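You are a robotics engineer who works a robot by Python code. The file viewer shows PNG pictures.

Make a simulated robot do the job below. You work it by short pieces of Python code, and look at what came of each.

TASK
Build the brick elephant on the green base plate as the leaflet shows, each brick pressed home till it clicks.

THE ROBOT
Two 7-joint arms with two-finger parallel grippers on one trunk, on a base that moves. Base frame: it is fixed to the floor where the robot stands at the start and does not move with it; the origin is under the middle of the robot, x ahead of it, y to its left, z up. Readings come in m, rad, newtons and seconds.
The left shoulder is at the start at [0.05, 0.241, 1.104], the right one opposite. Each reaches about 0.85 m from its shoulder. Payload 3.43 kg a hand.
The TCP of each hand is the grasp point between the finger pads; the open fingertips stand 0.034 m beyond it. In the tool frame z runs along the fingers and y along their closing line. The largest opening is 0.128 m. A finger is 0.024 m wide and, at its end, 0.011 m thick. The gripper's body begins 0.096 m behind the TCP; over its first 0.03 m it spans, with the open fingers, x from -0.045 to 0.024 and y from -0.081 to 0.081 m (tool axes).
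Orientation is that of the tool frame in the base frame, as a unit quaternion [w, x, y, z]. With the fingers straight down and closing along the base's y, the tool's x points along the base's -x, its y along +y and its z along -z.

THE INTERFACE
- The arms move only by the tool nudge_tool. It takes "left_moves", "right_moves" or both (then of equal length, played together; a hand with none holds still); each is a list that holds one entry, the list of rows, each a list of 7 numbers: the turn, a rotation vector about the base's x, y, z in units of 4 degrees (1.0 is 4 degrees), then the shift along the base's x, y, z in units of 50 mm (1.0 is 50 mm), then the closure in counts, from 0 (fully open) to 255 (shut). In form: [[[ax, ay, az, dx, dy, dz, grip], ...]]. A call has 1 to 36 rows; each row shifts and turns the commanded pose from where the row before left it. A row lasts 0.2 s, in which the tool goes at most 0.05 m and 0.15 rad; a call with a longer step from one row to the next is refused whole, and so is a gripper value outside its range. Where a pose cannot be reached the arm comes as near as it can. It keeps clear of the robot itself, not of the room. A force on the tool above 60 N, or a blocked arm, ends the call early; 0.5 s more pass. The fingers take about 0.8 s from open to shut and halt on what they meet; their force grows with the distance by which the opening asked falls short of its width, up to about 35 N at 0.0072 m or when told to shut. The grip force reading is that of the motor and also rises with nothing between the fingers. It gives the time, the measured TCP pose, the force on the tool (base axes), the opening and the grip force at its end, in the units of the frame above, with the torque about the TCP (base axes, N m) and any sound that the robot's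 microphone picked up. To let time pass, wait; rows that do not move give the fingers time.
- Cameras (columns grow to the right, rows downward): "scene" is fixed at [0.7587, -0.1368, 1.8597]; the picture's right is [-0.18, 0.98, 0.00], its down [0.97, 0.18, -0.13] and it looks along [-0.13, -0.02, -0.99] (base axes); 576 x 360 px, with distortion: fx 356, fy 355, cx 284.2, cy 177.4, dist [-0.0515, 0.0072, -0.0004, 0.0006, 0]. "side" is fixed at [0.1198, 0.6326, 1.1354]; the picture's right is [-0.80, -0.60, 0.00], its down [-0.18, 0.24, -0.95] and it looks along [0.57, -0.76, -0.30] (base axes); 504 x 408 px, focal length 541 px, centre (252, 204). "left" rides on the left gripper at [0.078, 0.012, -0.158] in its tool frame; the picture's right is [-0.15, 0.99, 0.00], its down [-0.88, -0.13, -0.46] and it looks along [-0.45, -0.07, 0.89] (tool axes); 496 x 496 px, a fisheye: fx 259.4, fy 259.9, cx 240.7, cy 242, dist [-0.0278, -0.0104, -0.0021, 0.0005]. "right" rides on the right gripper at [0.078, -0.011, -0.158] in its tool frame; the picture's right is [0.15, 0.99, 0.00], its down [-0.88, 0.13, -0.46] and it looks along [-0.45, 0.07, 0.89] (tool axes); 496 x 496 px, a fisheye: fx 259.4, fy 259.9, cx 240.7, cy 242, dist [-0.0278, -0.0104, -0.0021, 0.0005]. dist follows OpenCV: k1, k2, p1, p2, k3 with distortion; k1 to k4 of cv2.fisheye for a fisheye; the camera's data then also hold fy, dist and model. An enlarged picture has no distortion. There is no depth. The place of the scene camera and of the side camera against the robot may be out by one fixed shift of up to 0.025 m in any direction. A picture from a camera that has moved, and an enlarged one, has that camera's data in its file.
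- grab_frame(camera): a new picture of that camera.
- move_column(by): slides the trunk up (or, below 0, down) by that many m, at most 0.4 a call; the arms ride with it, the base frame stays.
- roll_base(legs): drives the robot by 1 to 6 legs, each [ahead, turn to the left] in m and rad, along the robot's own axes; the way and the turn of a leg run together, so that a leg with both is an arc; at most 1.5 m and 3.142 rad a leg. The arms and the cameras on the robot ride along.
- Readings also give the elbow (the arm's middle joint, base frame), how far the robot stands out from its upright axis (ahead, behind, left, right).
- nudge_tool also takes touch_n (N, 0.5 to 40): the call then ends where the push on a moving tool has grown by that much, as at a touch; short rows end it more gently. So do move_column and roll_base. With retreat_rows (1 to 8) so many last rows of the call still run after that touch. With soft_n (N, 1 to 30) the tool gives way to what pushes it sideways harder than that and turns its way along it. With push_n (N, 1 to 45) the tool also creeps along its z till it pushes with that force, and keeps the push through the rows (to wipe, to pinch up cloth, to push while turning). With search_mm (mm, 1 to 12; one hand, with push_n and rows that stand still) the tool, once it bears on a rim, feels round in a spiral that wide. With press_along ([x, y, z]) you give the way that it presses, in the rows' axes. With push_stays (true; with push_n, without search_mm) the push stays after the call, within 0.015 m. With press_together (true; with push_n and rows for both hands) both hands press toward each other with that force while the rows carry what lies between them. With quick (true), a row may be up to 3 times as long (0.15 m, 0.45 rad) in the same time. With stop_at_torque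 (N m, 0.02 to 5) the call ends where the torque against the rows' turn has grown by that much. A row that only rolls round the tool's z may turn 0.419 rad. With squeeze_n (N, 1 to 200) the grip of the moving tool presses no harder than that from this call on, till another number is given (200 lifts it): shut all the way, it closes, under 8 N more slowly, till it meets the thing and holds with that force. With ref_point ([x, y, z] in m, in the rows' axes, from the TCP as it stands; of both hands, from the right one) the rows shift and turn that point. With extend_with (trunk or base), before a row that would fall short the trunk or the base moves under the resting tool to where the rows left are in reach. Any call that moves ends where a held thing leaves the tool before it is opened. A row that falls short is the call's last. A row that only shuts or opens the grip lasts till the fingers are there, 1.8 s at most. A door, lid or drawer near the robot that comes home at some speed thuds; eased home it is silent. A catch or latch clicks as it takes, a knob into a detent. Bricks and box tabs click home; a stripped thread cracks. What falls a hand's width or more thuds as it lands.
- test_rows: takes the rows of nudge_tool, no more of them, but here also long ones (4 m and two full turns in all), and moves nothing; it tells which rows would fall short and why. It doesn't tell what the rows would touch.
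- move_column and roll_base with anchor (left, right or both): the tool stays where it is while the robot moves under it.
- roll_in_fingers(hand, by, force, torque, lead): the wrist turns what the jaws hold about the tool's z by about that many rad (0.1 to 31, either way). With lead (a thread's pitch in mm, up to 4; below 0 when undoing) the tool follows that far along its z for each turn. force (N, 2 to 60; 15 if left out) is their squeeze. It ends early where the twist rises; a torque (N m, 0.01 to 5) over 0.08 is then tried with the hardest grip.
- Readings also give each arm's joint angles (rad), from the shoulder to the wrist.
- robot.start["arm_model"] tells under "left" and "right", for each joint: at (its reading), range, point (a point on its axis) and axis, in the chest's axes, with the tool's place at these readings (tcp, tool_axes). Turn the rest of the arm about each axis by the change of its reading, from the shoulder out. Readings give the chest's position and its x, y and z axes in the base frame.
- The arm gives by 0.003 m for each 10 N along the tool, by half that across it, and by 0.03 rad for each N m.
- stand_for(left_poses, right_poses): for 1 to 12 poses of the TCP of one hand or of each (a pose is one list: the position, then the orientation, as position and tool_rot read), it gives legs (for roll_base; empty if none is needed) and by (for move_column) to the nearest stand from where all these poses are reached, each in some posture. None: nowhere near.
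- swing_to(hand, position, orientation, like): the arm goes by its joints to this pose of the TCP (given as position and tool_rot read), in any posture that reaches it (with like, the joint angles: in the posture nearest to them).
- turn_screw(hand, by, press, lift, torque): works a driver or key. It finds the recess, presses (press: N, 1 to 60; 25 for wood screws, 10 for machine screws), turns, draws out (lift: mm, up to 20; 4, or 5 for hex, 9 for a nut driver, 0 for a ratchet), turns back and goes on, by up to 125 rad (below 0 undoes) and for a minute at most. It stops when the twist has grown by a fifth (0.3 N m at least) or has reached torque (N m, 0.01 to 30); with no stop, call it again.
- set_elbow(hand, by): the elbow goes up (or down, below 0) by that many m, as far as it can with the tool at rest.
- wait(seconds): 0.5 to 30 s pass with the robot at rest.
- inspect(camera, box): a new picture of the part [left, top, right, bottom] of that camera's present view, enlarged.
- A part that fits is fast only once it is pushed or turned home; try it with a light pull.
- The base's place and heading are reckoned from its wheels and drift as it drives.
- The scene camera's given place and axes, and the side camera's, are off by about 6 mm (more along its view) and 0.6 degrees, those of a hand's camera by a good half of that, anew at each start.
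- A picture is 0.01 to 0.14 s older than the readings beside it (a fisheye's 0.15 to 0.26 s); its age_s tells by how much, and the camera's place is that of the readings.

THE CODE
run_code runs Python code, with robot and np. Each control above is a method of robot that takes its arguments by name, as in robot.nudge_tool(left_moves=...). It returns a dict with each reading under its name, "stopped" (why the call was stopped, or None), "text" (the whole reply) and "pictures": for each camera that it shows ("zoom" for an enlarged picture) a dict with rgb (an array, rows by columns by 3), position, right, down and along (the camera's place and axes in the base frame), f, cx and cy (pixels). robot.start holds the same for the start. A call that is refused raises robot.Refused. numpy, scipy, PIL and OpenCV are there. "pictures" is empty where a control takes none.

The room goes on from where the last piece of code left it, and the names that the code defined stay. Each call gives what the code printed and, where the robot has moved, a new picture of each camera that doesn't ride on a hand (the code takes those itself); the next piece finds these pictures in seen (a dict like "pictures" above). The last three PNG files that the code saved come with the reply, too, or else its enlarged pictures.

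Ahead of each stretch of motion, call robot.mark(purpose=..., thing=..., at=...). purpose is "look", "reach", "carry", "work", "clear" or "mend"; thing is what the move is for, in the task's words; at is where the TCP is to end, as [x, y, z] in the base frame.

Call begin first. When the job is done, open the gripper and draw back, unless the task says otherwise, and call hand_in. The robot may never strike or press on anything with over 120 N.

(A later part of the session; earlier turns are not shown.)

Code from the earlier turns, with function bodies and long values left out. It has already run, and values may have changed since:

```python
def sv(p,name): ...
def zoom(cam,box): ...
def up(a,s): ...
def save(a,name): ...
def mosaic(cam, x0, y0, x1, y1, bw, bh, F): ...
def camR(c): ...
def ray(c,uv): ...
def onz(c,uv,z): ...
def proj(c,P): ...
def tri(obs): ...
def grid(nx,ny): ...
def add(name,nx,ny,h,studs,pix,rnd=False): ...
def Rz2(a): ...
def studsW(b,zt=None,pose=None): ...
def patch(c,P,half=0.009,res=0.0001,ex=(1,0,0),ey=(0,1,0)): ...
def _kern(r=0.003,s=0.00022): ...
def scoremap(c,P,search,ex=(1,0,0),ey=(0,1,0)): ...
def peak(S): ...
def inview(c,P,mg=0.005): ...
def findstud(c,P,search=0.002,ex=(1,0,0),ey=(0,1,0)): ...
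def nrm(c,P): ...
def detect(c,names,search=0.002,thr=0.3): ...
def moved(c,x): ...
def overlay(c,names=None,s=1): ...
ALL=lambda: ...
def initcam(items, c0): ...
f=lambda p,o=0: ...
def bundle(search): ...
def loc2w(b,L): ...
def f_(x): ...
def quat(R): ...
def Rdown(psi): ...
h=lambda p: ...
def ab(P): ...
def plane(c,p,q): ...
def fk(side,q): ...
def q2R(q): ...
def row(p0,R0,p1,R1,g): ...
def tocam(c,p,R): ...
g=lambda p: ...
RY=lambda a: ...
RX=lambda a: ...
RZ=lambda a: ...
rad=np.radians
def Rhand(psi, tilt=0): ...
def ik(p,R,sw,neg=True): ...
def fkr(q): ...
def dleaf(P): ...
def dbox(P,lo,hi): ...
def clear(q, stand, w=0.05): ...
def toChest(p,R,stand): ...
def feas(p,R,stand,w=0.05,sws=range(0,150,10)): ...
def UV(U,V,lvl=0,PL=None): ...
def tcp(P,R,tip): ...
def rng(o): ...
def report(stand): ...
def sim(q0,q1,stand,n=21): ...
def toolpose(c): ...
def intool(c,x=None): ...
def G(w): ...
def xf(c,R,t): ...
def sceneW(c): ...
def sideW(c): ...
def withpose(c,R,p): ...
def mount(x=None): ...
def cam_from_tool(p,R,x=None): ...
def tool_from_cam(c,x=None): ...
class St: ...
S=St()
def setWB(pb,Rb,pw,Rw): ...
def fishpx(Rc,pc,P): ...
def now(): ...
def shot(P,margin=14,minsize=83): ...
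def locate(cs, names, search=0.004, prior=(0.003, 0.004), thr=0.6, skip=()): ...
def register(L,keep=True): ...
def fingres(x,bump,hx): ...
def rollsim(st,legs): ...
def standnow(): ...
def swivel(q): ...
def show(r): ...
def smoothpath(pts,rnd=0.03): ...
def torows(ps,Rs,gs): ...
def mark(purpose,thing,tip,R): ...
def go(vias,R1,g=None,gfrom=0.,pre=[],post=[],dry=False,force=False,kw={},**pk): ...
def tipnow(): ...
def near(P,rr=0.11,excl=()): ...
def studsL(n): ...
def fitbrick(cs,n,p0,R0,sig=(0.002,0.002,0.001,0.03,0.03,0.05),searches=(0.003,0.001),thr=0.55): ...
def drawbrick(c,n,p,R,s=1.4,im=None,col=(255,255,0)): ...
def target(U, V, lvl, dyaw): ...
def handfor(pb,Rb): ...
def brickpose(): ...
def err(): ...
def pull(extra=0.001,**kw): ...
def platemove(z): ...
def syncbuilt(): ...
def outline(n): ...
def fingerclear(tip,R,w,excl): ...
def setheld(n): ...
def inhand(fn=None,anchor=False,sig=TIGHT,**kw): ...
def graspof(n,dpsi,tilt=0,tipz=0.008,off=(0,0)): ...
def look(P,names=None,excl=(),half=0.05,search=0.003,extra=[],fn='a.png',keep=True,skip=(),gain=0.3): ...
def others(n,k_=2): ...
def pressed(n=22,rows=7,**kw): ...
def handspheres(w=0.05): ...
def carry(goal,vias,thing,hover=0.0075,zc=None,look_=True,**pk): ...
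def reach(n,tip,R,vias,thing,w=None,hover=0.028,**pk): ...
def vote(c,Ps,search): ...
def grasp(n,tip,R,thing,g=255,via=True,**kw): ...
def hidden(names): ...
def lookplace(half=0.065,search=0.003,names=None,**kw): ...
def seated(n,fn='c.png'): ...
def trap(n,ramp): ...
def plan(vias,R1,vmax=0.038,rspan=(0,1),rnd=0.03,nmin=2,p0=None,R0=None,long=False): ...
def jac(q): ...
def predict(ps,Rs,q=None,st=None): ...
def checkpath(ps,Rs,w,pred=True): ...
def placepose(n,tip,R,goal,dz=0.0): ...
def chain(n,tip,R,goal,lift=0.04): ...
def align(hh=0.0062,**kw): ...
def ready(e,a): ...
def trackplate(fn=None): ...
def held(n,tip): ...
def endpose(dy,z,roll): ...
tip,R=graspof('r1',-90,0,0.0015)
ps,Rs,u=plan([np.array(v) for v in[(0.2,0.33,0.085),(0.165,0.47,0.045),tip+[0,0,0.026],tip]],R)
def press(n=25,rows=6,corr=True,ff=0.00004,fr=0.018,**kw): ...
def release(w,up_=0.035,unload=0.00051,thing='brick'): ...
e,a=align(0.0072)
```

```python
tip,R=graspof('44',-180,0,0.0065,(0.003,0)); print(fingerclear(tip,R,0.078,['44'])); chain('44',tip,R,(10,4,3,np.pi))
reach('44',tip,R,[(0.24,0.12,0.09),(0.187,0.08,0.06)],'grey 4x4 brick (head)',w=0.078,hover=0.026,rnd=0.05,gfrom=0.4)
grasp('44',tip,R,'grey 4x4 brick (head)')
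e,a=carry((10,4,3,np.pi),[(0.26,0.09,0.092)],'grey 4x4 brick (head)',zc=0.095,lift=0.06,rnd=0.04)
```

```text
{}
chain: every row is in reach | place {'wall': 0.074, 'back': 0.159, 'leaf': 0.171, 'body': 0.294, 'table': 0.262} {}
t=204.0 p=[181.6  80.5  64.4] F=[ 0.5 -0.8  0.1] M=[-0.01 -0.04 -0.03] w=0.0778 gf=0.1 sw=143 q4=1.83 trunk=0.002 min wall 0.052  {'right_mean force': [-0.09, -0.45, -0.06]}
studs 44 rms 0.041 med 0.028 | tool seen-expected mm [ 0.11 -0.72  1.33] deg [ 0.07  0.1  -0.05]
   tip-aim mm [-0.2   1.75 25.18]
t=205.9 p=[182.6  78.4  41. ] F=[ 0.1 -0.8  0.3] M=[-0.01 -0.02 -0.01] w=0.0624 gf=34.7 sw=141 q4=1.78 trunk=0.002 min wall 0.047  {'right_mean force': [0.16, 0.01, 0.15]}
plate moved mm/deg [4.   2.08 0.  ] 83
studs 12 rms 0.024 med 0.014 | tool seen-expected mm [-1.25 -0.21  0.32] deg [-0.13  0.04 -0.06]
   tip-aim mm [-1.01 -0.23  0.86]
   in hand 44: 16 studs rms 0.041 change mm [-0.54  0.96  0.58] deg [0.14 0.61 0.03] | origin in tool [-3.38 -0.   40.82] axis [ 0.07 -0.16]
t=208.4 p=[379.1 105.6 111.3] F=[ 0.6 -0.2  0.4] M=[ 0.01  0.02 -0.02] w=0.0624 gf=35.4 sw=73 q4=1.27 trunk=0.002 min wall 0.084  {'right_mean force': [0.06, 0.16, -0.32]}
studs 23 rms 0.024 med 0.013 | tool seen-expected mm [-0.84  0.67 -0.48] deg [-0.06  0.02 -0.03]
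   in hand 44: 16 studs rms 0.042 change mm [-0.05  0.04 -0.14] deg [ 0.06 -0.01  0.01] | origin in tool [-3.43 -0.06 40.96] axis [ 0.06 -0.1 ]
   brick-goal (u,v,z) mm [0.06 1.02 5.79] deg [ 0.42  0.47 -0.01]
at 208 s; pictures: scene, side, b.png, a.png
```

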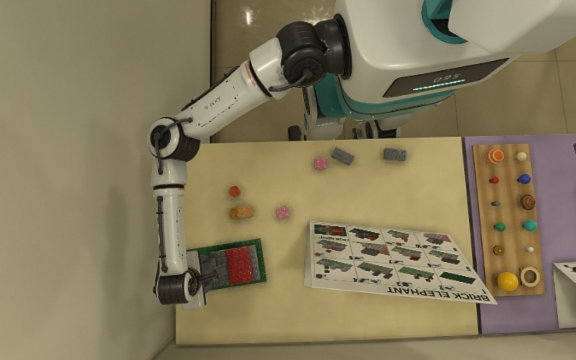

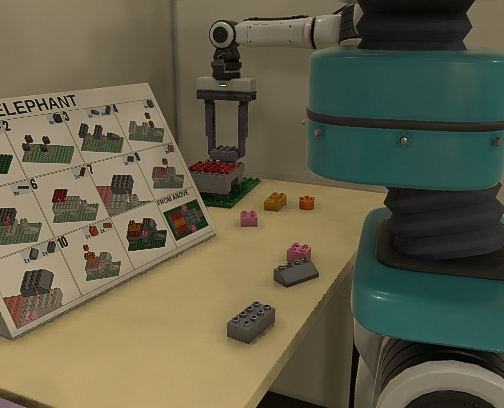

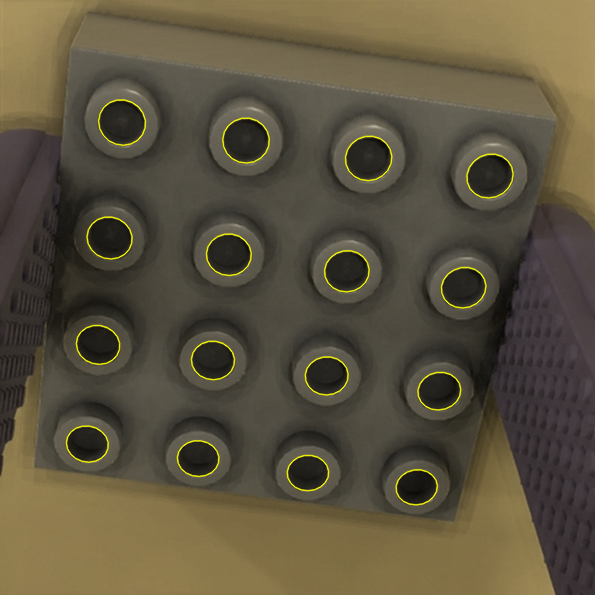

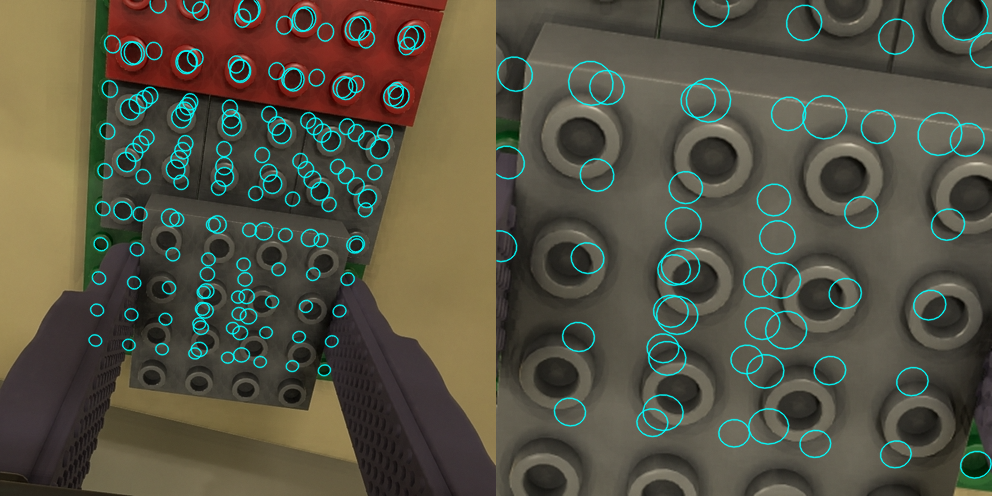

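```python
e,a=align(0.0058)
if ready(e,a) and pressed(28):
    release(0.076,0.035,thing='grey 4x4 brick (head)'); seated('44')
    for n_,dp in(('p2',-90),('p1',-90),('p1',0),('p1',-180)):
        tip,R=graspof(n_,dp,0,0.0075); print(n_,dp,fingerclear(tip,R,0.042,[n_])); chain(n_,tip,R,(8,7,3,rad(90-dp)),0.035)
```

```text
t=209.3 p=[377.1 105.7 111.3] F=[ 0.7 -0.1 -0.1] M=[-0.   -0.01 -0.01] w=0.0624 gf=34.9 sw=73 q4=1.27 trunk=0.002 min wall 0.085  {'right_mean force': [-0.11, 0.08, -0.14]}
studs 24 rms 0.028 med 0.014 | tool seen-expected mm [ 0.54  0.43 -0.12] deg [ 0.03 -0.13 -0.03]
   in hand 44: 16 studs rms 0.043 change mm [-0.04  0.04 -0.13] deg [ 0.06 -0.01  0.01] | origin in tool [-3.42 -0.07 40.95] axis [ 0.06 -0.1 ]
   brick-goal (u,v,z) mm [0.45 0.02 6.22] deg [-0.1   0.03 -0.03]
t=210.9 p=[379.7 105.4 104.6] F=[-1.3  0.5 27.3] M=[0.   0.2  0.05] w=0.0624 gf=35.2 sw=73 q4=1.25 trunk=0.002 min wall 0.089  {'right_mean force': [-0.89, 0.87, 23.72], 'heard': 'click'}
studs 24 rms 0.035 med 0.022 | tool seen-expected mm [-2.18  1.06  0.09] deg [ 0.03 -0.03 -0.03]
   in hand 44: 16 studs rms 0.040 change mm [-0.07  0.03 -0.21] deg [0.06 0.14 0.  ] | origin in tool [-3.51 -0.06 41.03] axis [ 0.21 -0.1 ]
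   brick-goal (u,v,z) mm [ 0.39  0.13 -0.3 ] deg [ 0.09 -0.41  0.06]
t=212.9 p=[375.8 107.8 136.3] F=[-0.6 -0.3  0.2] M=[-0.01  0.01 -0.01] w=0.0756 gf=0.0 sw=72 q4=1.32 trunk=0.001 min wall 0.081  
studs 36 rms 0.089 med 0.026 | tool seen-expected mm [ 1.31 -0.45 -2.23] deg [-0.04 -0.02  0.19]
   seated 44: 48 studs rms 0.037 off mm [-0.09 -0.13 -0.12] deg [-0.06  0.32  0.1 ]
p2 -90 {}
chain: every row is in reach | place {'wall': 0.103, 'back': 0.133, 'leaf': 0.175, 'body': 0.283, 'table': 0.273} {'r2': 0.0, '44': 3.4}
p1 -90 {'sl': 9.3}
chain: right hand would fall short: row 1, 3, 4 (row 1: joint 4 at its end (1 is at the shoulder); short by 0.056 m and 0.175 rad; another posture of the arm reaches the last pose; with extend_with the robot looks for a place from which the rows are in reach) | place {'wall': 0.103, 'back': 0.133, 'leaf': 0.175, 'body': 0.283, 'table': 0.273} {'r2': 0.0, '44': 3.4}
p1 0 {}
chain: right hand would fall short: row 1, 3, 4 (row 1: joint 4 at its end (1 is at the shoulder); short by 0.058 m and 0.401 rad; another posture of the arm reaches the last pose; with extend_with the robot looks for a place from which the rows are in reach) | place {'wall': 0.103, 'back': 0.133, 'leaf': 0.175, 'body': 0.283, 'table': 0.273} {'r2': 0.0, '44': 3.4}
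p1 -180 {}
chain: right hand would fall short: row 1, 3, 4 (row 1: joint 4 at its end (1 is at the shoulder); short by 0.057 m and 0.017 rad; another posture of the arm reaches the last pose; with extend_with the robot looks for a place from which the rows are in reach) | place {'wall': 0.103, 'back': 0.133, 'leaf': 0.175, 'body': 0.283, 'table': 0.273} {'r2': 0.0, '44': 3.4}
at 213 s; pictures: scene, side, a.png, c.png
```

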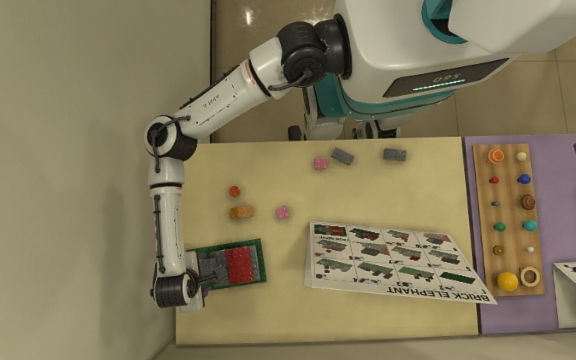

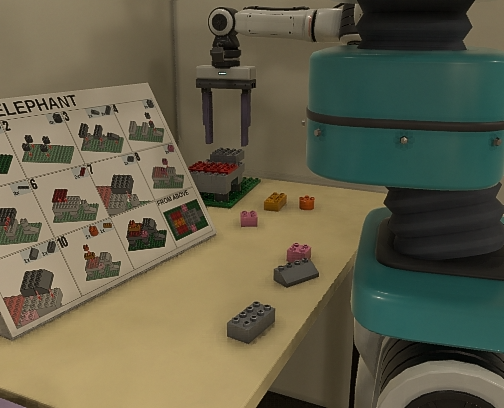

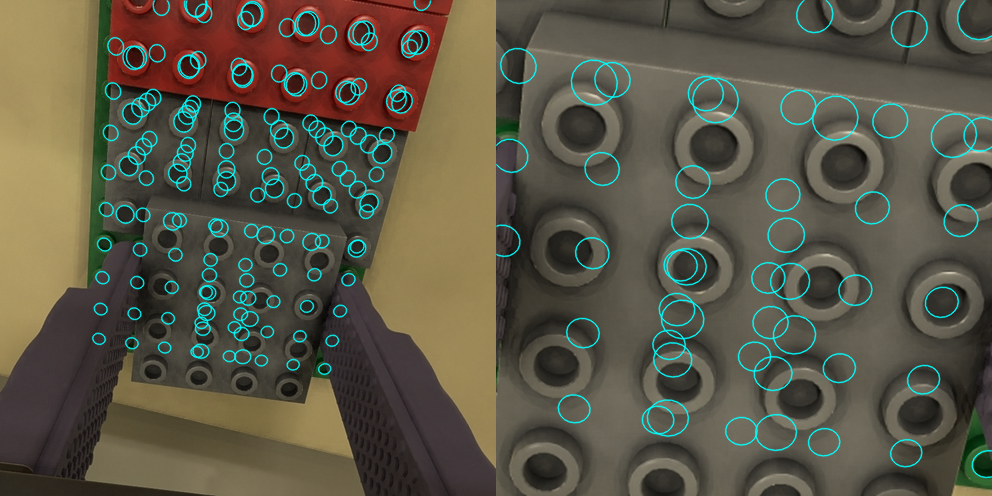

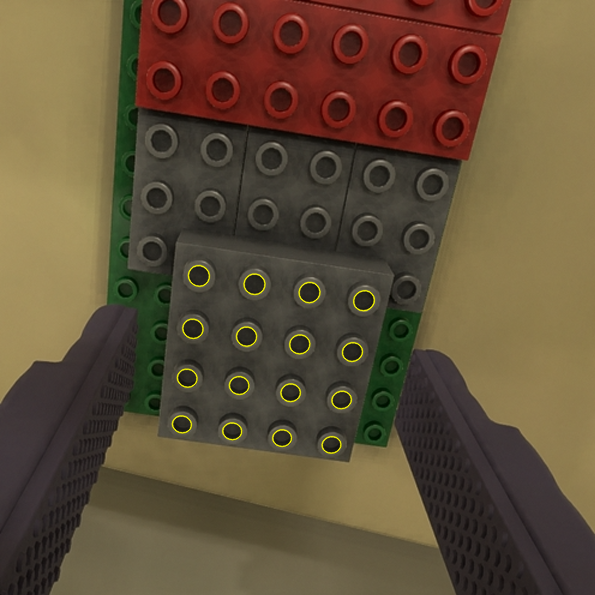

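```python
def carry(goal,vias,thing,hover=0.0078,zc=None,look_=True,offs=(0,0),**pk):
    S.goal=goal; pt,Rt=target(*goal); Ru=target(0,0,0,0)[1]; tip,R=handfor(pt+[0,0,hover]+Ru@np.r_[offs,0],Rt); t0=tipnow()
    zc=max(0.06,tip[2]+0.03) if zc is None else zc
    vs=[np.r_[t0[:2],min(zc,t0[2]+pk.pop('lift',0.05))]]+[np.r_[v,zc] if len(v)==2 else np.array(v) for v in vias]+[np.r_[tip[:2]+pk.pop('pre_off',0),zc],tip]
    mark('carry',thing,tip,R); pk.setdefault('rspan',(0.1,0.88)); pk.setdefault('rnd',0.05); pk.setdefault('vmax',0.045)
    go(vs,R,post=[S.g]*3,**pk)
    if look_ and not pk.get('dry'): lookplace(); inhand(); return err()
tip,R=graspof('p2',-90,0,0.0085,(0,0.002))
reach('p2',tip,R,[(0.27,0.24,0.10),(0.222,0.315,0.065)],'pink brick (ear)',w=0.044,hover=0.026,rnd=0.05,gfrom=0.3)
grasp('p2',tip,R,'pink brick (ear)')
e,a=carry((8,7,3,np.pi),[(0.30,0.25,0.105)],'pink brick (ear)',zc=0.112,lift=0.06,rnd=0.03,offs=(0,0.003),pre_off=np.array([0.012,0.0015]))
```

```text
t=216.6 p=[219.9 320.7  69. ] F=[-0.1  0.3  0.2] M=[-0.03 -0.03  0.02] w=0.0444 gf=0.1 sw=84 q4=2.18 trunk=0.001 min leaf 0.064  {'right_mean force': [-0.06, -0.05, 0.04]}
studs 23 rms 0.054 med 0.042 | tool seen-expected mm [0.17 1.04 0.61] deg [-0.13 -0.11 -0.01]
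   tip-aim mm [ 1.56  0.56 27.13]
t=218.5 p=[219.8 320.4  42.7] F=[ 0.  -0.3 -0.2] M=[0.02 0.01 0.  ] w=0.0304 gf=35.0 sw=84 q4=2.13 trunk=0.001 min leaf 0.062  {'right_mean force': [-0.07, -0.05, -0.1]}
plate moved mm/deg [ 4.26  2.17 -0.07] 79
studs 16 rms 0.027 med 0.019 | tool seen-expected mm [-1.03  0.    0.15] deg [-0.05 -0.03 -0.09]
   tip-aim mm [ 0.36 -0.57  0.39]
   in hand p2: 4 studs rms 0.057 change mm [-0.68 -0.21  0.  ] deg [-0.09 -0.01  0.12] | origin in tool [-2.17 -0.01 42.89] axis [-0.06  0.01]
t=221.4 p=[422.7 141.7 112.4] F=[-0.3  0.1  0. ] M=[ 0.02  0.05 -0.04] w=0.0304 gf=34.7 sw=66 q4=1.14 trunk=0.001 min wall 0.110  {'right_mean force': [0.34, 0.08, -0.46]}
studs 45 rms 0.053 med 0.030 | tool seen-expected mm [-0.27 -0.27  0.71] deg [-0.08 -0.17 -0.08]
   in hand p2: 4 studs rms 0.090 change mm [-0.01 -0.04 -0.  ] deg [-0.11  0.01 -0.19] | origin in tool [-2.26 -0.02 42.89] axis [0.05 0.02]
   brick-goal (u,v,z) mm [-0.15  3.14  6.25] deg [ 0.03 -0.01 -0.21]
at 221 s; pictures: scene, side, b.png, a.png
```

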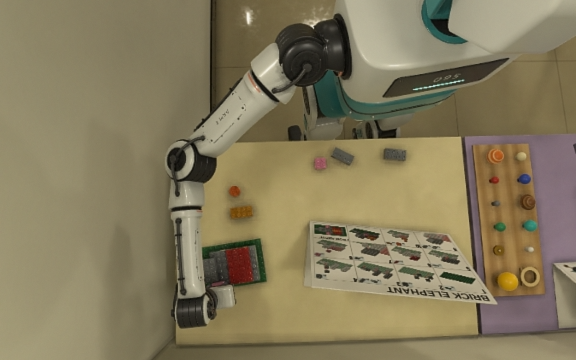

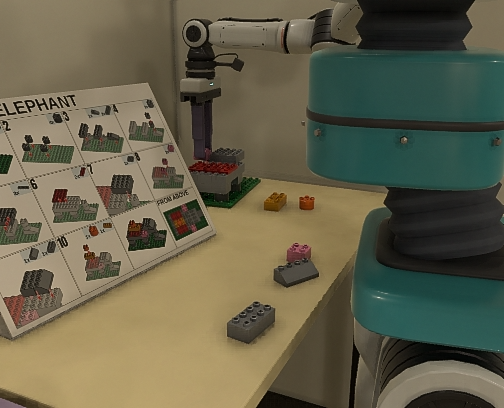

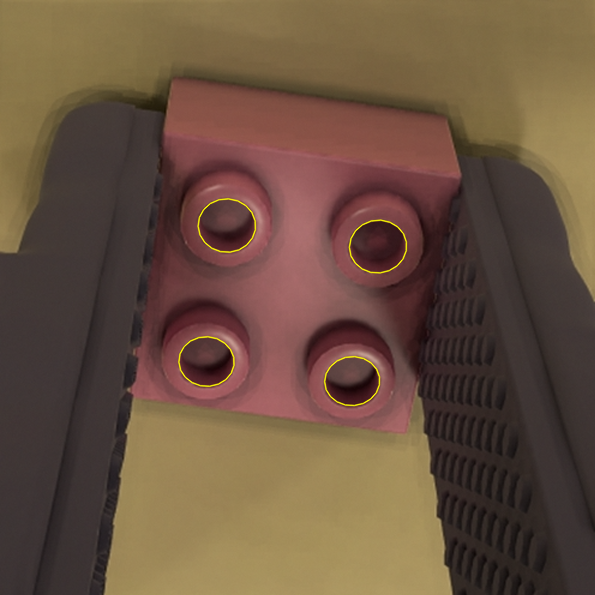

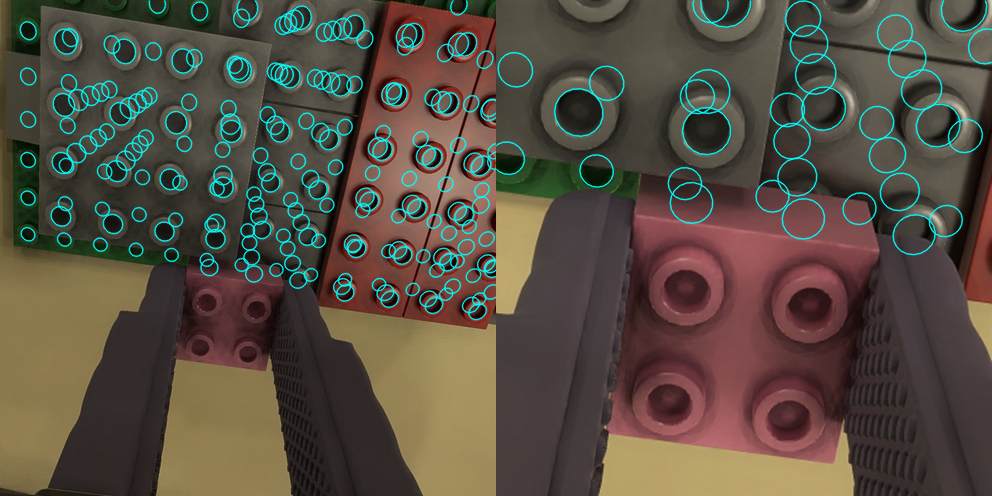

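```python
e,a=align(0.0062)
if ready(e,a) and pressed(15):
    release(0.039,0.036,thing='pink brick (ear)'); seated('p2')
    st=standnow()
    for d in(0.055,0.07,0.085):
        s2=(st[0]-d*np.cos(st[2]),st[1]-d*np.sin(st[2]),st[2],st[3]); o=[]
        for n_,dp,tl,w in(('p1',-90,0,0.044),('p1',0,0,0.044),('24',-90,0,0.078),('24',90,0,0.078),('24',0,0,0.044),('sl',90,0,0.078),('sl',-90,0,0.078)):
            tip,R=graspof(n_,dp,tl,0.007); p=tip-0.034*R[:,2]; q=ik(*toChest(p,R,s2),1.1)
            o.append(f'{n_},{dp},{tl}:'+rng(feas(p,R,s2,w))+'/'+rng(feas(p+[0,0,0.035],R,s2,w))+(f'({q[3]:.2f},{q[6]:.1f})' if q is not None else ''))
        for nm,U,V,l in(('sl',11,4,4),('24',9,4,4)):
            R=Rhand(rad(-82.6)); q=ik(*toChest(tcp(UV(U,V,l),R,0.007),R,s2),1.3); o.append(f'{nm}place q4 {q[3]:.2f}')
        print(d,'  '.join(o))
```

```text
t=222.3 p=[419.  141.5 114.1] F=[-0.1 -0.4  0.2] M=[ 0.01 -0.04  0.05] w=0.0304 gf=35.0 sw=66 q4=1.16 trunk=0.001 min wall 0.110  {'right_mean force': [0.1, 0.1, 0.05]}
studs 43 rms 0.051 med 0.023 | tool seen-expected mm [ 0.17 -0.63 -0.04] deg [-0.06 -0.19 -0.04]
   in hand p2: 4 studs rms 0.089 change mm [-0.01 -0.05 -0.  ] deg [-0.11  0.01 -0.17] | origin in tool [-2.26 -0.03 42.89] axis [0.05 0.01]
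   brick-goal (u,v,z) mm [ 0.09 -0.04  7.15] deg [ 0.08 -0.02 -0.14]
t=223.9 p=[418.7 141.  105.1] F=[-2.9  0.1 16.1] M=[-0.02  0.02 -0.05] w=0.0304 gf=35.4 sw=66 q4=1.13 trunk=0.001 min wall 0.109  {'right_mean force': [-1.65, 0.47, 14.74], 'heard': 'click'}
studs 43 rms 0.047 med 0.027 | tool seen-expected mm [ 0.89 -0.03  1.31] deg [-0.08 -0.12 -0.08]
   in hand p2: 4 studs rms 0.088 change mm [-0.01 -0.06 -0.03] deg [-0.23  0.01 -0.19] | origin in tool [-2.32 -0.02 42.92] axis [0.17 0.02]
   brick-goal (u,v,z) mm [ 0.04  0.4  -0.54] deg [ 0.21 -0.07 -0.1 ]
t=226.0 p=[419.3 141.  142.3] F=[0.3 0.8 0.1] M=[-0.01  0.    0.02] w=0.0395 gf=0.0 sw=65 q4=1.19 trunk=0.001 min wall 0.109  
studs 60 rms 0.041 med 0.027 | tool seen-expected mm [-0.05  0.13 -1.49] deg [-0.06 -0.13 -0.06]
   seated p2: 12 studs rms 0.021 off mm [ 0.01 -0.25 -0.28] deg [-0.17  0.18 -0.03]
0.055 p1,-90,0:20-120/40-120(2.34,1.4)  p1,0,0:20-120/40-120(2.34,-0.2)  24,-90,0:30-130/--(1.85,2.0)  24,90,0:30-130/40-140(1.85,-1.1)  24,0,0:30-130/40-140(1.85,0.5)  sl,90,0:--/--(2.28,2.2)  sl,-90,0:30-120/50-130(2.28,-0.9)  slplace q4 0.95  24place q4 1.09
0.07 p1,-90,0:30-120/40-120(2.30,1.4)  p1,0,0:30-120/40-120(2.30,-0.2)  24,-90,0:30-130/40-140(1.81,2.0)  24,90,0:30-130/40-140(1.81,-1.1)  24,0,0:30-130/40-140(1.81,0.4)  sl,90,0:30-120/--(2.24,2.2)  sl,-90,0:30-120/50-130(2.24,-0.9)  slplace q4 0.84  24place q4 1.00
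0.085 p1,-90,0:30-120/50-120(2.26,1.4)  p1,0,0:30-120/50-120(2.26,-0.2)  24,-90,0:20-140/40-140(1.78,2.0)  24,90,0:20-140/40-140(1.78,-1.2)  24,0,0:20-140/40-140(1.78,0.4)  sl,90,0:30-120/50-130(2.21,2.2)  sl,-90,0:30-120/50-130(2.21,-1.0)  slplace q4 0.73  24place q4 0.90
at 226 s; pictures: scene, side, a.png, c.png
```

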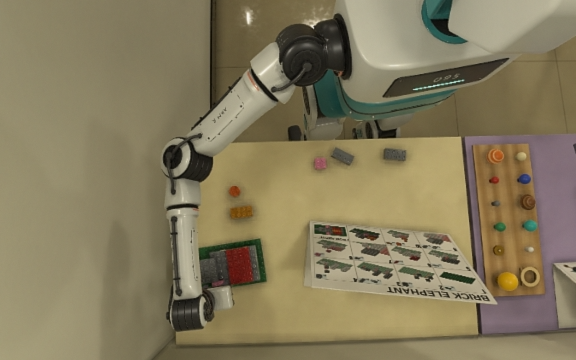

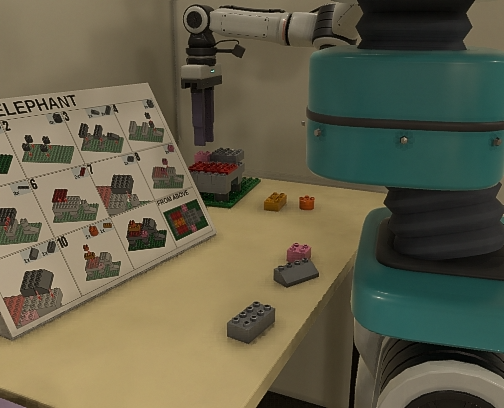

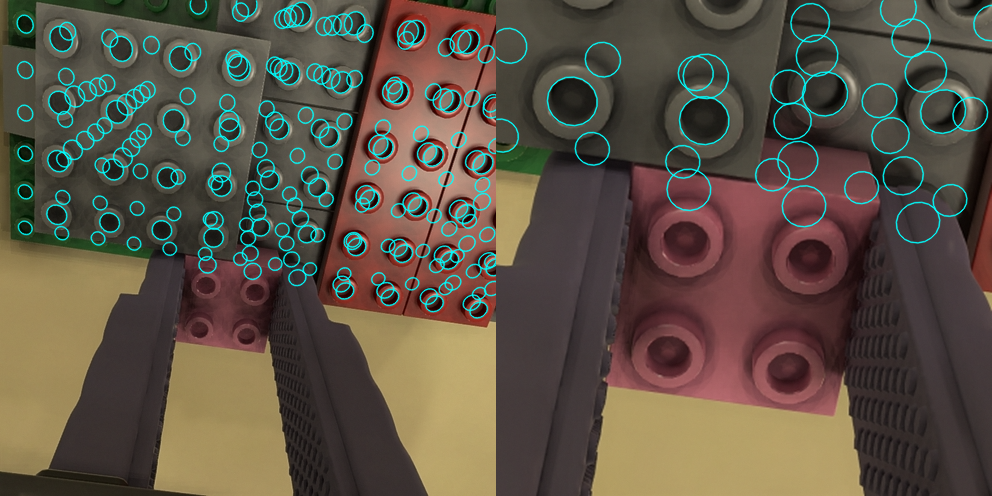

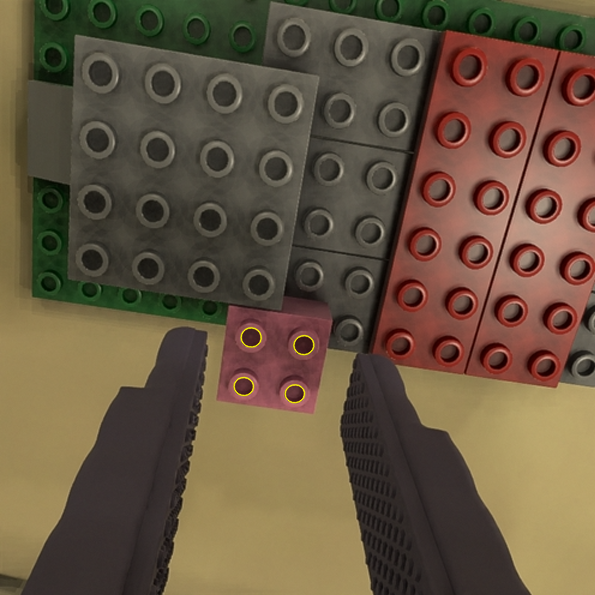

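```python
tip,R=graspof('p1',0,0,0.0085,(0.002,0))
mark('reach','second pink brick (ear)',tip+[0,0,0.026],R)
r=robot.roll_base(legs=[[-0.065,0.0]]); S.epoch=3; show(r); print(standnow())
print(fingerclear(tip,R,0.044,['p1'])); chain('p1',tip,R,(8,1,3,np.pi/2),0.035)
reach('p1',tip,R,[(0.25,0.24,0.105),(0.09,0.425,0.055)],'second pink brick (ear)',w=0.044,hover=0.026,rnd=0.06)
grasp('p1',tip,R,'second pink brick (ear)')
e,a=carry((8,1,3,np.pi/2),[(0.16,0.33,0.065)],'second pink brick (ear)',zc=0.094,lift=0.036,rnd=0.03,offs=(0,-0.003),pre_off=np.array([-0.022,-0.003]))
```

```text
t=227.2 p=[354.5 130.  142.6] F=[ 0.   0.1 -0.4] M=[-0.01  0.01  0.01] w=0.0395 gf=0.1 sw=65 q4=1.19 trunk=0.001 min wall 0.101  
(np.float64(-0.20376223067704094), np.float64(0.5854477123643987), np.float64(0.1725462324810935), np.float64(0.4692513006685648))
{}
chain: every row is in reach | place {'wall': 0.074, 'back': 0.226, 'leaf': 0.187, 'body': 0.288, 'table': 0.264} {'r2': 0.0, '44': 1.4}
t=230.5 p=[ 75.1 443.3  69. ] F=[ 0.3 -0.4 -0.1] M=[ 0.01 -0.   -0.02] w=0.0444 gf=0.2 sw=59 q4=2.38 trunk=0.001 min body 0.054  {'right_mean force': [0.03, -0.05, 0.13]}
studs 15 rms 0.028 med 0.021 | tool seen-expected mm [ 0.09  0.75 -0.86] deg [-0.13 -0.11  0.06]
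   tip-aim mm [ 0.94  1.3  25.61]
t=232.4 p=[ 74.7 441.9  42.5] F=[ 0.1  0.2 -0.1] M=[-0.01 -0.01  0.03] w=0.0304 gf=34.6 sw=60 q4=2.32 trunk=0.001 min body 0.068  {'right_mean force': [0.08, -0.07, -0.08]}
plate moved mm/deg [ 4.43  2.16 -0.05] 82
studs 4 rms 0.027 med 0.018 | tool seen-expected mm [ 0.35  0.2  -0.88] deg [-0.01  0.   -0.01]
   tip-aim mm [ 0.55 -0.44 -0.93]
   in hand p1: 4 studs rms 0.071 change mm [ 0.12 -0.66  0.02] deg [-0.02 -0.2  -0.12] | origin in tool [ 1.37 -0.15 41.54] axis [0.05 0.24]
t=236.5 p=[324.3 128.  114.7] F=[ 0.  -0.3  0.6] M=[ 0.02  0.03 -0.01] w=0.0304 gf=34.7 sw=74 q4=1.32 trunk=0.001 min wall 0.080  {'right_mean force': [-0.03, 0.36, -0.09]}
studs 52 rms 0.069 med 0.042 | tool seen-expected mm [ 0.11 -0.24 -2.12] deg [-0.2  -0.17 -0.08]
   in hand p1: 4 studs rms 0.103 change mm [-0.07  0.1  -0.01] deg [-0.01 -0.1  -0.12] | origin in tool [ 1.39 -0.06 41.55] axis [0.16 0.25]
   brick-goal (u,v,z) mm [ 1.04 -3.42  7.05] deg [ 0.37 -0.4  -0.05]
at 237 s; pictures: scene, side, b.png, a.png
```

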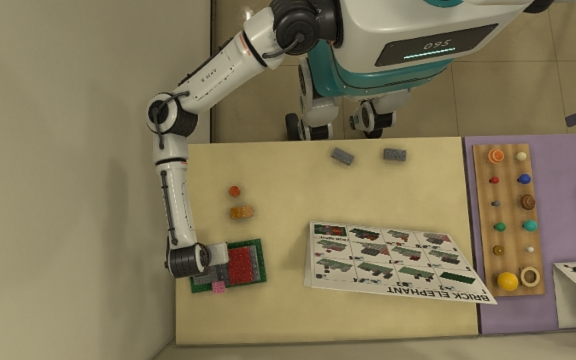

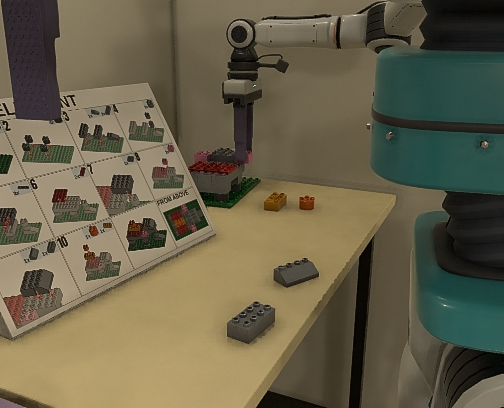

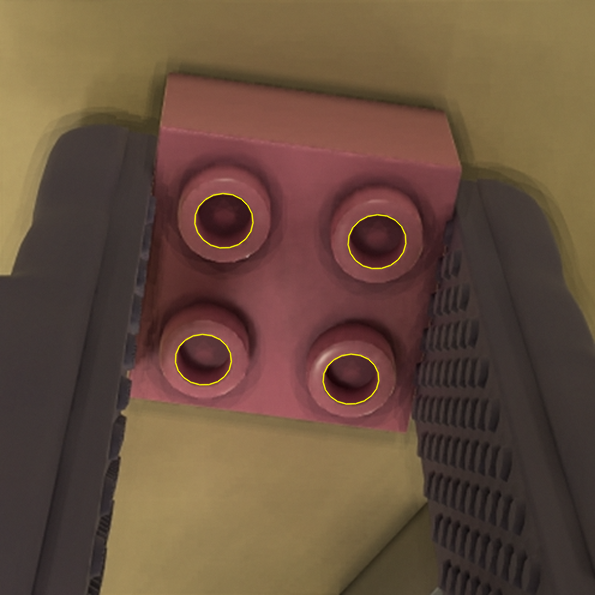

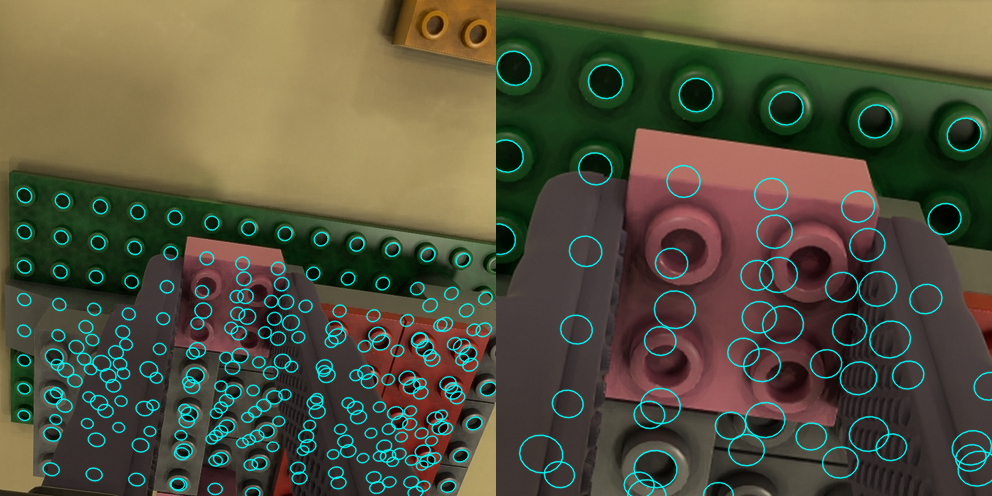

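```python
e,a=align(0.0062)
if ready(e,a) and pressed(15):
    release(0.039,0.036,thing='second pink brick (ear)'); seated('p1')
    tip,R=graspof('24',0,0,0.008); print(fingerclear(tip,R,0.044,['24'])); chain('24',tip,R,(9,4,4,np.pi/2),0.035)
    reach('24',tip,R,[(0.19,0.28,0.1),(0.075,0.62,0.055)],'grey 2x4 brick (head)',w=0.044,hover=0.026,dry=True,rnd=0.1); print(S.swpred)
```

```text
t=237.4 p=[328.  128.7 112.7] F=[-0.9 -0.1  0. ] M=[-0.02 -0.02 -0.01] w=0.0304 gf=34.8 sw=73 q4=1.29 trunk=0.001 min wall 0.084  {'right_mean force': [0.03, -0.29, 0.26]}
studs 58 rms 0.071 med 0.048 | tool seen-expected mm [-0.14  0.51  0.16] deg [-0.02 -0.11 -0.11]
   in hand p1: 4 studs rms 0.105 change mm [-0.07  0.11 -0.  ] deg [-0.01 -0.1  -0.16] | origin in tool [ 1.39 -0.05 41.55] axis [0.16 0.25]
   brick-goal (u,v,z) mm [-0.47 -0.14  7.29] deg [-0.04  0.22 -0.03]
t=239.0 p=[328.3 130.1 105.6] F=[-1.6 -0.5 15.8] M=[-0.03  0.01  0.04] w=0.0304 gf=35.4 sw=73 q4=1.28 trunk=0.001 min wall 0.086  {'right_mean force': [-1.57, -0.01, 14.48], 'heard': 'click'}
studs 55 rms 0.066 med 0.045 | tool seen-expected mm [-0.19 -1.1  -0.2 ] deg [-0.05 -0.18 -0.11]
   in hand p1: 4 studs rms 0.102 change mm [-0.05  0.12 -0.05] deg [-0.02 -0.21 -0.17] | origin in tool [ 1.33 -0.05 41.59] axis [0.27 0.26]
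   brick-goal (u,v,z) mm [-0.06  0.38 -0.22] deg [ 0.35  0.05 -0.13]
t=241.1 p=[329.7 127.9 141.3] F=[ 0.  -0.8  0.9] M=[0. 0. 0.] w=0.0394 gf=0.0 sw=71 q4=1.32 trunk=0.001 min wall 0.079  
studs 62 rms 0.071 med 0.047 | tool seen-expected mm [-1.25  0.86 -1.06] deg [-0.01 -0.2  -0.13]
   seated p1: 12 studs rms 0.050 off mm [0.18 0.08 0.11] deg [-0.2  -0.19  0.01]
{}
chain: every row is in reach | place {'wall': 0.087, 'back': 0.178, 'leaf': 0.191, 'body': 0.285, 'table': 0.289} {}
20 rows {'wall': 0.049, 'back': 0.224, 'leaf': 0.099, 'body': 0.056, 'table': 0.166} every row is in reach
43
at 241 s; pictures: scene, side, a.png, c.png
```

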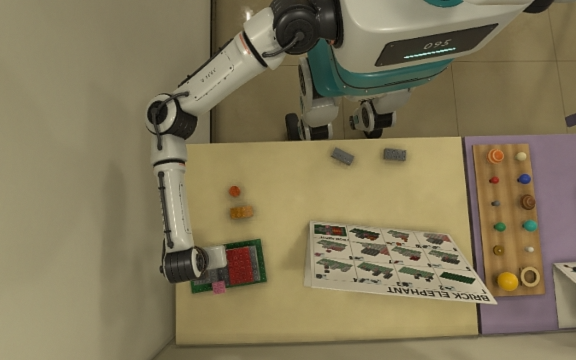

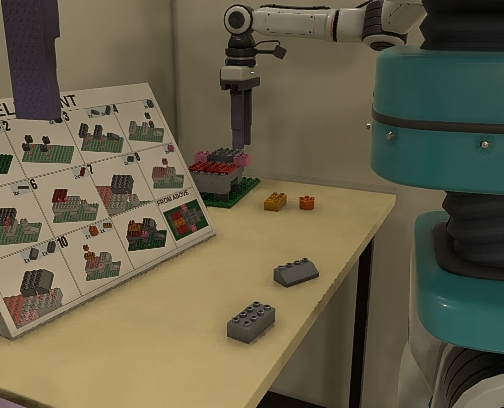

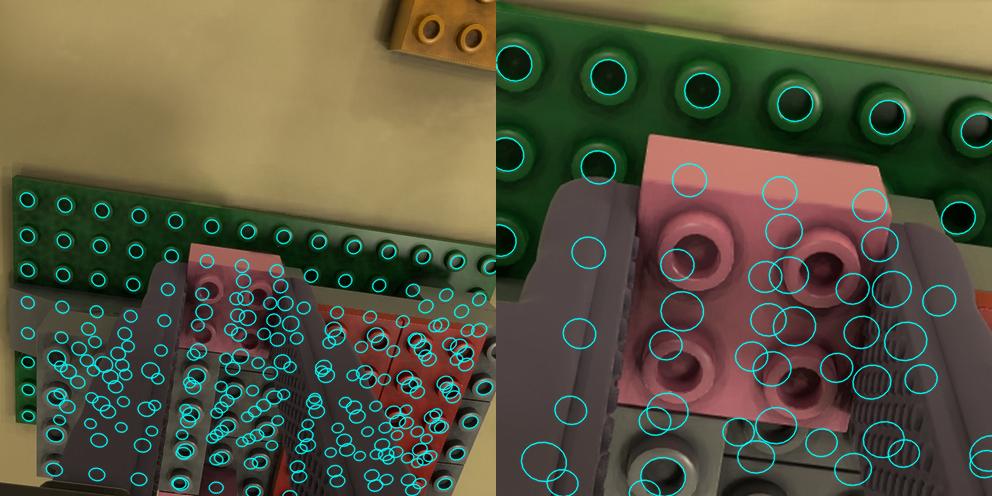

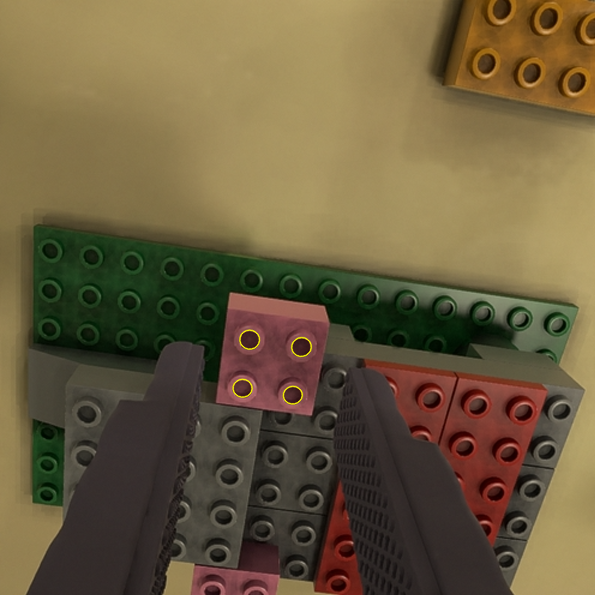

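```python
reach('24',tip,R,[(0.19,0.28,0.1),(0.075,0.62,0.055)],'grey 2x4 brick (head)',w=0.044,hover=0.026,rnd=0.1)
grasp('24',tip,R,'grey 2x4 brick (head)')
e,a=carry((9,4,4,np.pi/2),[(0.15,0.42,0.07),(0.26,0.2,0.115)],'grey 2x4 brick (head)',zc=0.118,lift=0.04,rnd=0.06,hover=0.0085)
if not ready(e,a): e,a=align()
if ready(e,a) and pressed(30):
    release(0.044,0.034,thing='grey 2x4 brick (head)'); seated('24')
    for dp,tl in((90,-8),(-90,0)):
        tip,R=graspof('sl',dp,tl,0.0035); print(dp,tl); chain('sl',tip,R,(11,4,4,np.pi/2),0.035)
        reach('sl',tip,R,[(0.22,0.26,0.11),(0.08,0.48,0.05)],'grey roof slope (forehead)',w=0.076,hover=0.03,dry=True,rnd=0.1,long=False); print(S.swpred)
```

```text
t=245.1 p=[ 50.6 671.5  66.7] F=[0.2 1.  0.2] M=[0.05 0.02 0.01] w=0.0446 gf=0.0 sw=57 q4=1.87 trunk=0.001 min body 0.054  {'right_mean force': [-0.26, 0.08, 0.03]}
studs 19 rms 0.037 med 0.031 | tool seen-expected mm [1.35 0.58 0.19] deg [-0.12 -0.03  0.13]
   tip-aim mm [-1.72  1.81 24.93]
t=247.1 p=[ 53.5 669.9  42.4] F=[-0.3  1.   0.1] M=[-0.01  0.01  0.01] w=0.0302 gf=34.8 sw=57 q4=1.84 trunk=0.001 min body 0.068  {'right_mean force': [-0.19, 0.15, 0.22]}
plate moved mm/deg [ 4.89  2.47 -0.05] 81
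studs 3 rms 0.022 med 0.011 | tool seen-expected mm [ 0.43 -0.05  0.22] deg [-0.    0.   -0.06]
   tip-aim mm [ 0.37 -0.03  0.66]
   in hand 24: 8 studs rms 0.050 change mm [ 0.1  -0.43  0.43] deg [-0.04 -0.17  0.56] | origin in tool [-0.11 -0.07 42.23] axis [-0.14 -0.01]
t=251.4 p=[376.4 117.5 133.2] F=[0.6 0.1 0.1] M=[0.03 0.04 0.03] w=0.0302 gf=34.7 sw=80 q4=1.04 trunk=0.001 min wall 0.089  {'right_mean force': [0.02, 0.24, -0.12]}
studs 49 rms 0.066 med 0.033 | tool seen-expected mm [0.9  1.87 1.34] deg [-0.07 -0.11 -0.08]
   in hand 24: 8 studs rms 0.065 change mm [-0.08  0.1   0.  ] deg [-0.   -0.05 -0.11] | origin in tool [-0.05  0.03 42.23] axis [-0.08 -0.01]
   brick-goal (u,v,z) mm [0.39 1.14 9.11] deg [ 0.44 -0.29 -0.17]
t=253.0 p=[376.4 120.1 124.9] F=[-2.7 -2.2 31. ] M=[-0.06  0.01  0.04] w=0.0302 gf=34.6 sw=80 q4=0.99 trunk=0.001 min wall 0.089  {'right_mean force': [-1.66, -1.9, 25.98], 'heard': 'click'}
studs 47 rms 0.078 med 0.041 | tool seen-expected mm [-0.02 -0.66  0.75] deg [-0.07 -0.01  0.01]
   in hand 24: 8 studs rms 0.066 change mm [-0.13  0.11  0.07] deg [-0.01 -0.17 -0.13] | origin in tool [-0.06  0.04 42.16] axis [ 0.03 -0.01]
   brick-goal (u,v,z) mm [-0.07  0.05  0.25] deg [ 0.3   0.04 -0.06]
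t=254.8 p=[377.7 119.1 159.5] F=[-0.5 -0.6  0.4] M=[-0.02 -0.05 -0.03] w=0.0443 gf=0.2 sw=77 q4=1.05 trunk=0.001 min wall 0.089  
studs 51 rms 0.067 med 0.035 | tool seen-expected mm [-2.35  0.57 -2.9 ] deg [-0.13 -0.34 -0.08]
   seated 24: 24 studs rms 0.043 off mm [-0.12  0.01  0.29] deg [ 0.07 -0.11 -0.03]
90 -8
chain: every row is in reach | place {'wall': 0.045, 'back': 0.157, 'leaf': 0.225, 'body': 0.284, 'table': 0.286} {'44': 0.0, '24': 4.5}
18 rows {'wall': 0.054, 'back': 0.176, 'leaf': 0.089, 'body': 0.01, 'table': 0.209} every row is in reach
62
-90 0
chain: right hand would fall short: row 4, 5 (row 4: joint 7 at its end (1 is at the shoulder); short by 0.243 m and 0.977 rad; another posture of the arm reaches the last pose; with extend_with the robot looks for a place from which the rows are in reach) | place {'wall': 0.075, 'back': 0.154, 'leaf': 0.189, 'body': 0.286, 'table': 0.299} {'44': 0.0, '24': 3.4}
22 rows {'wall': 0.05, 'back': 0.176, 'leaf': 0.081, 'body': 0.04, 'table': 0.21} every row is in reach
66
at 255 s; pictures: scene, side, b.png, a.png, c.png
```

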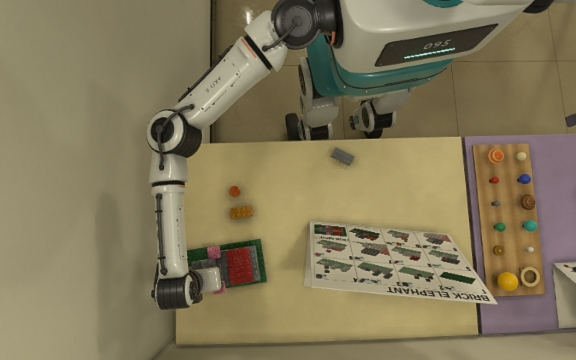

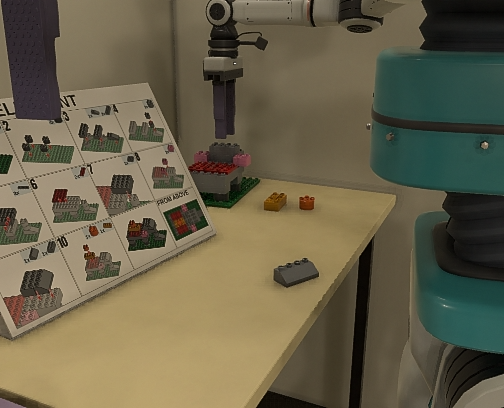

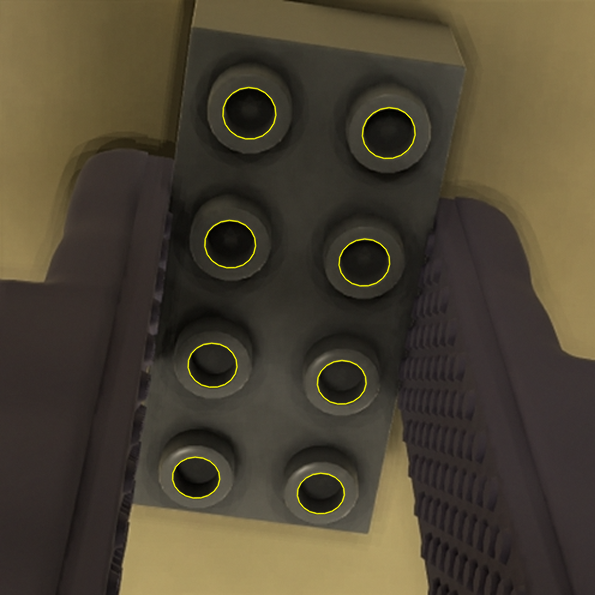

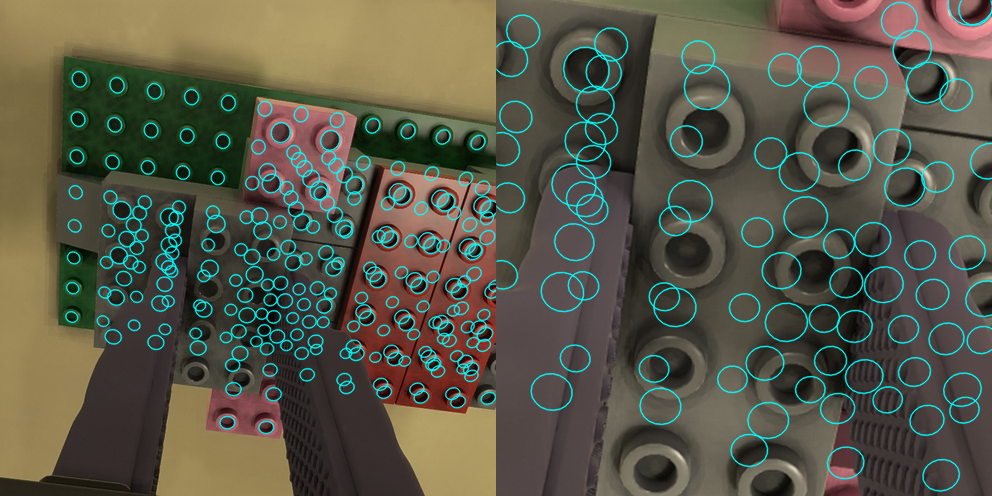

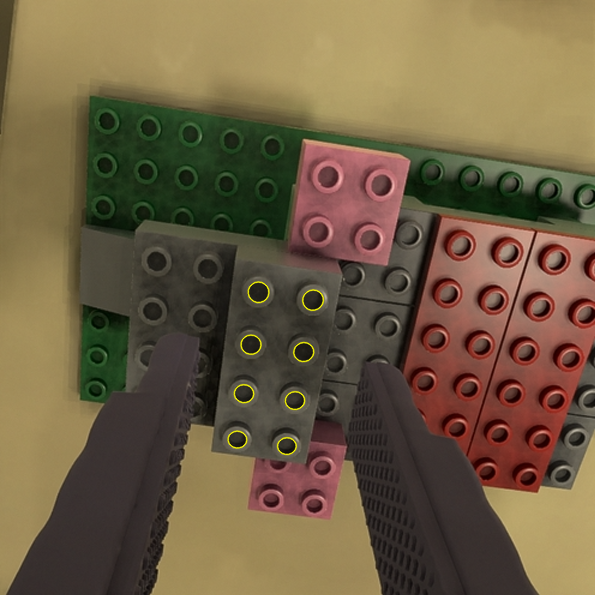

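```python
tip,R=graspof('sl',90,-12,0.0042); chain('sl',tip,R,(11,4,4,np.pi/2),0.035)
vs=[(0.22,0.26,0.115),(0.085,0.48,0.05)]
reach('sl',tip,R,vs,'grey roof slope (forehead)',w=0.076,hover=0.027,dry=True,rnd=0.1)
reach('sl',tip,R,vs,'grey roof slope (forehead)',w=0.076,hover=0.027,rnd=0.1,gfrom=0.2)
grasp('sl',tip,R,'grey roof slope (forehead)')
kw=dict(zc=0.118,lift=0.032,rnd=0.04,hover=0.008,offs=(0.003,0),pre_off=np.array([0.001,-0.009]),rspan=(0.08,0.85))
carry((11,4,4,np.pi/2),[(0.14,0.38,0.065),(0.26,0.12,0.115)],'grey roof slope (forehead)',dry=True,**kw)
```

```text
chain: every row is in reach | place {'wall': 0.06, 'back': 0.158, 'leaf': 0.208, 'body': 0.282, 'table': 0.281} {'44': 0.0, '24': 5.0}
18 rows {'wall': 0.056, 'back': 0.176, 'leaf': 0.09, 'body': 0.021, 'table': 0.208} every row is in reach
t=258.5 p=[ 57.5 507.4  63.4] F=[-0.9  0.2 -0.4] M=[0.01 0.01 0.  ] w=0.0752 gf=0.0 sw=63 q4=2.24 trunk=0.001 min body 0.019  {'right_mean force': [-0.31, 0.13, -0.16]}
studs 8 rms 0.033 med 0.019 | tool seen-expected mm [-0.4   0.82 -0.5 ] deg [ 0.04 -0.02 -0.06]
   tip-aim mm [-0.45  0.5  25.45]
t=260.3 p=[ 58.3 507.1  37.6] F=[ 0.3 -0.4 -1.1] M=[ 0.02  0.02 -0.03] w=0.0631 gf=35.0 sw=64 q4=2.17 trunk=0.001 min body 0.028  {'right_mean force': [0.03, -0.21, 0.13]}
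plate moved mm/deg [ 5.28  2.42 -0.04] 79
few studs 0
   tip-aim mm [ 0.39 -0.9   0.17]
   in hand sl: 4 studs rms 0.022 change mm [ 0.5   0.9  -0.33] deg [-0.   -0.03 -0.09] | origin in tool [-2.68  0.13 38.23] axis [12.13 -0.36]
27 rows {'wall': 0.048, 'back': 0.157, 'leaf': 0.11, 'body': 0.025, 'table': 0.202} every row is in reach
at 260 s; pictures: scene, side, a.png, b.png
```

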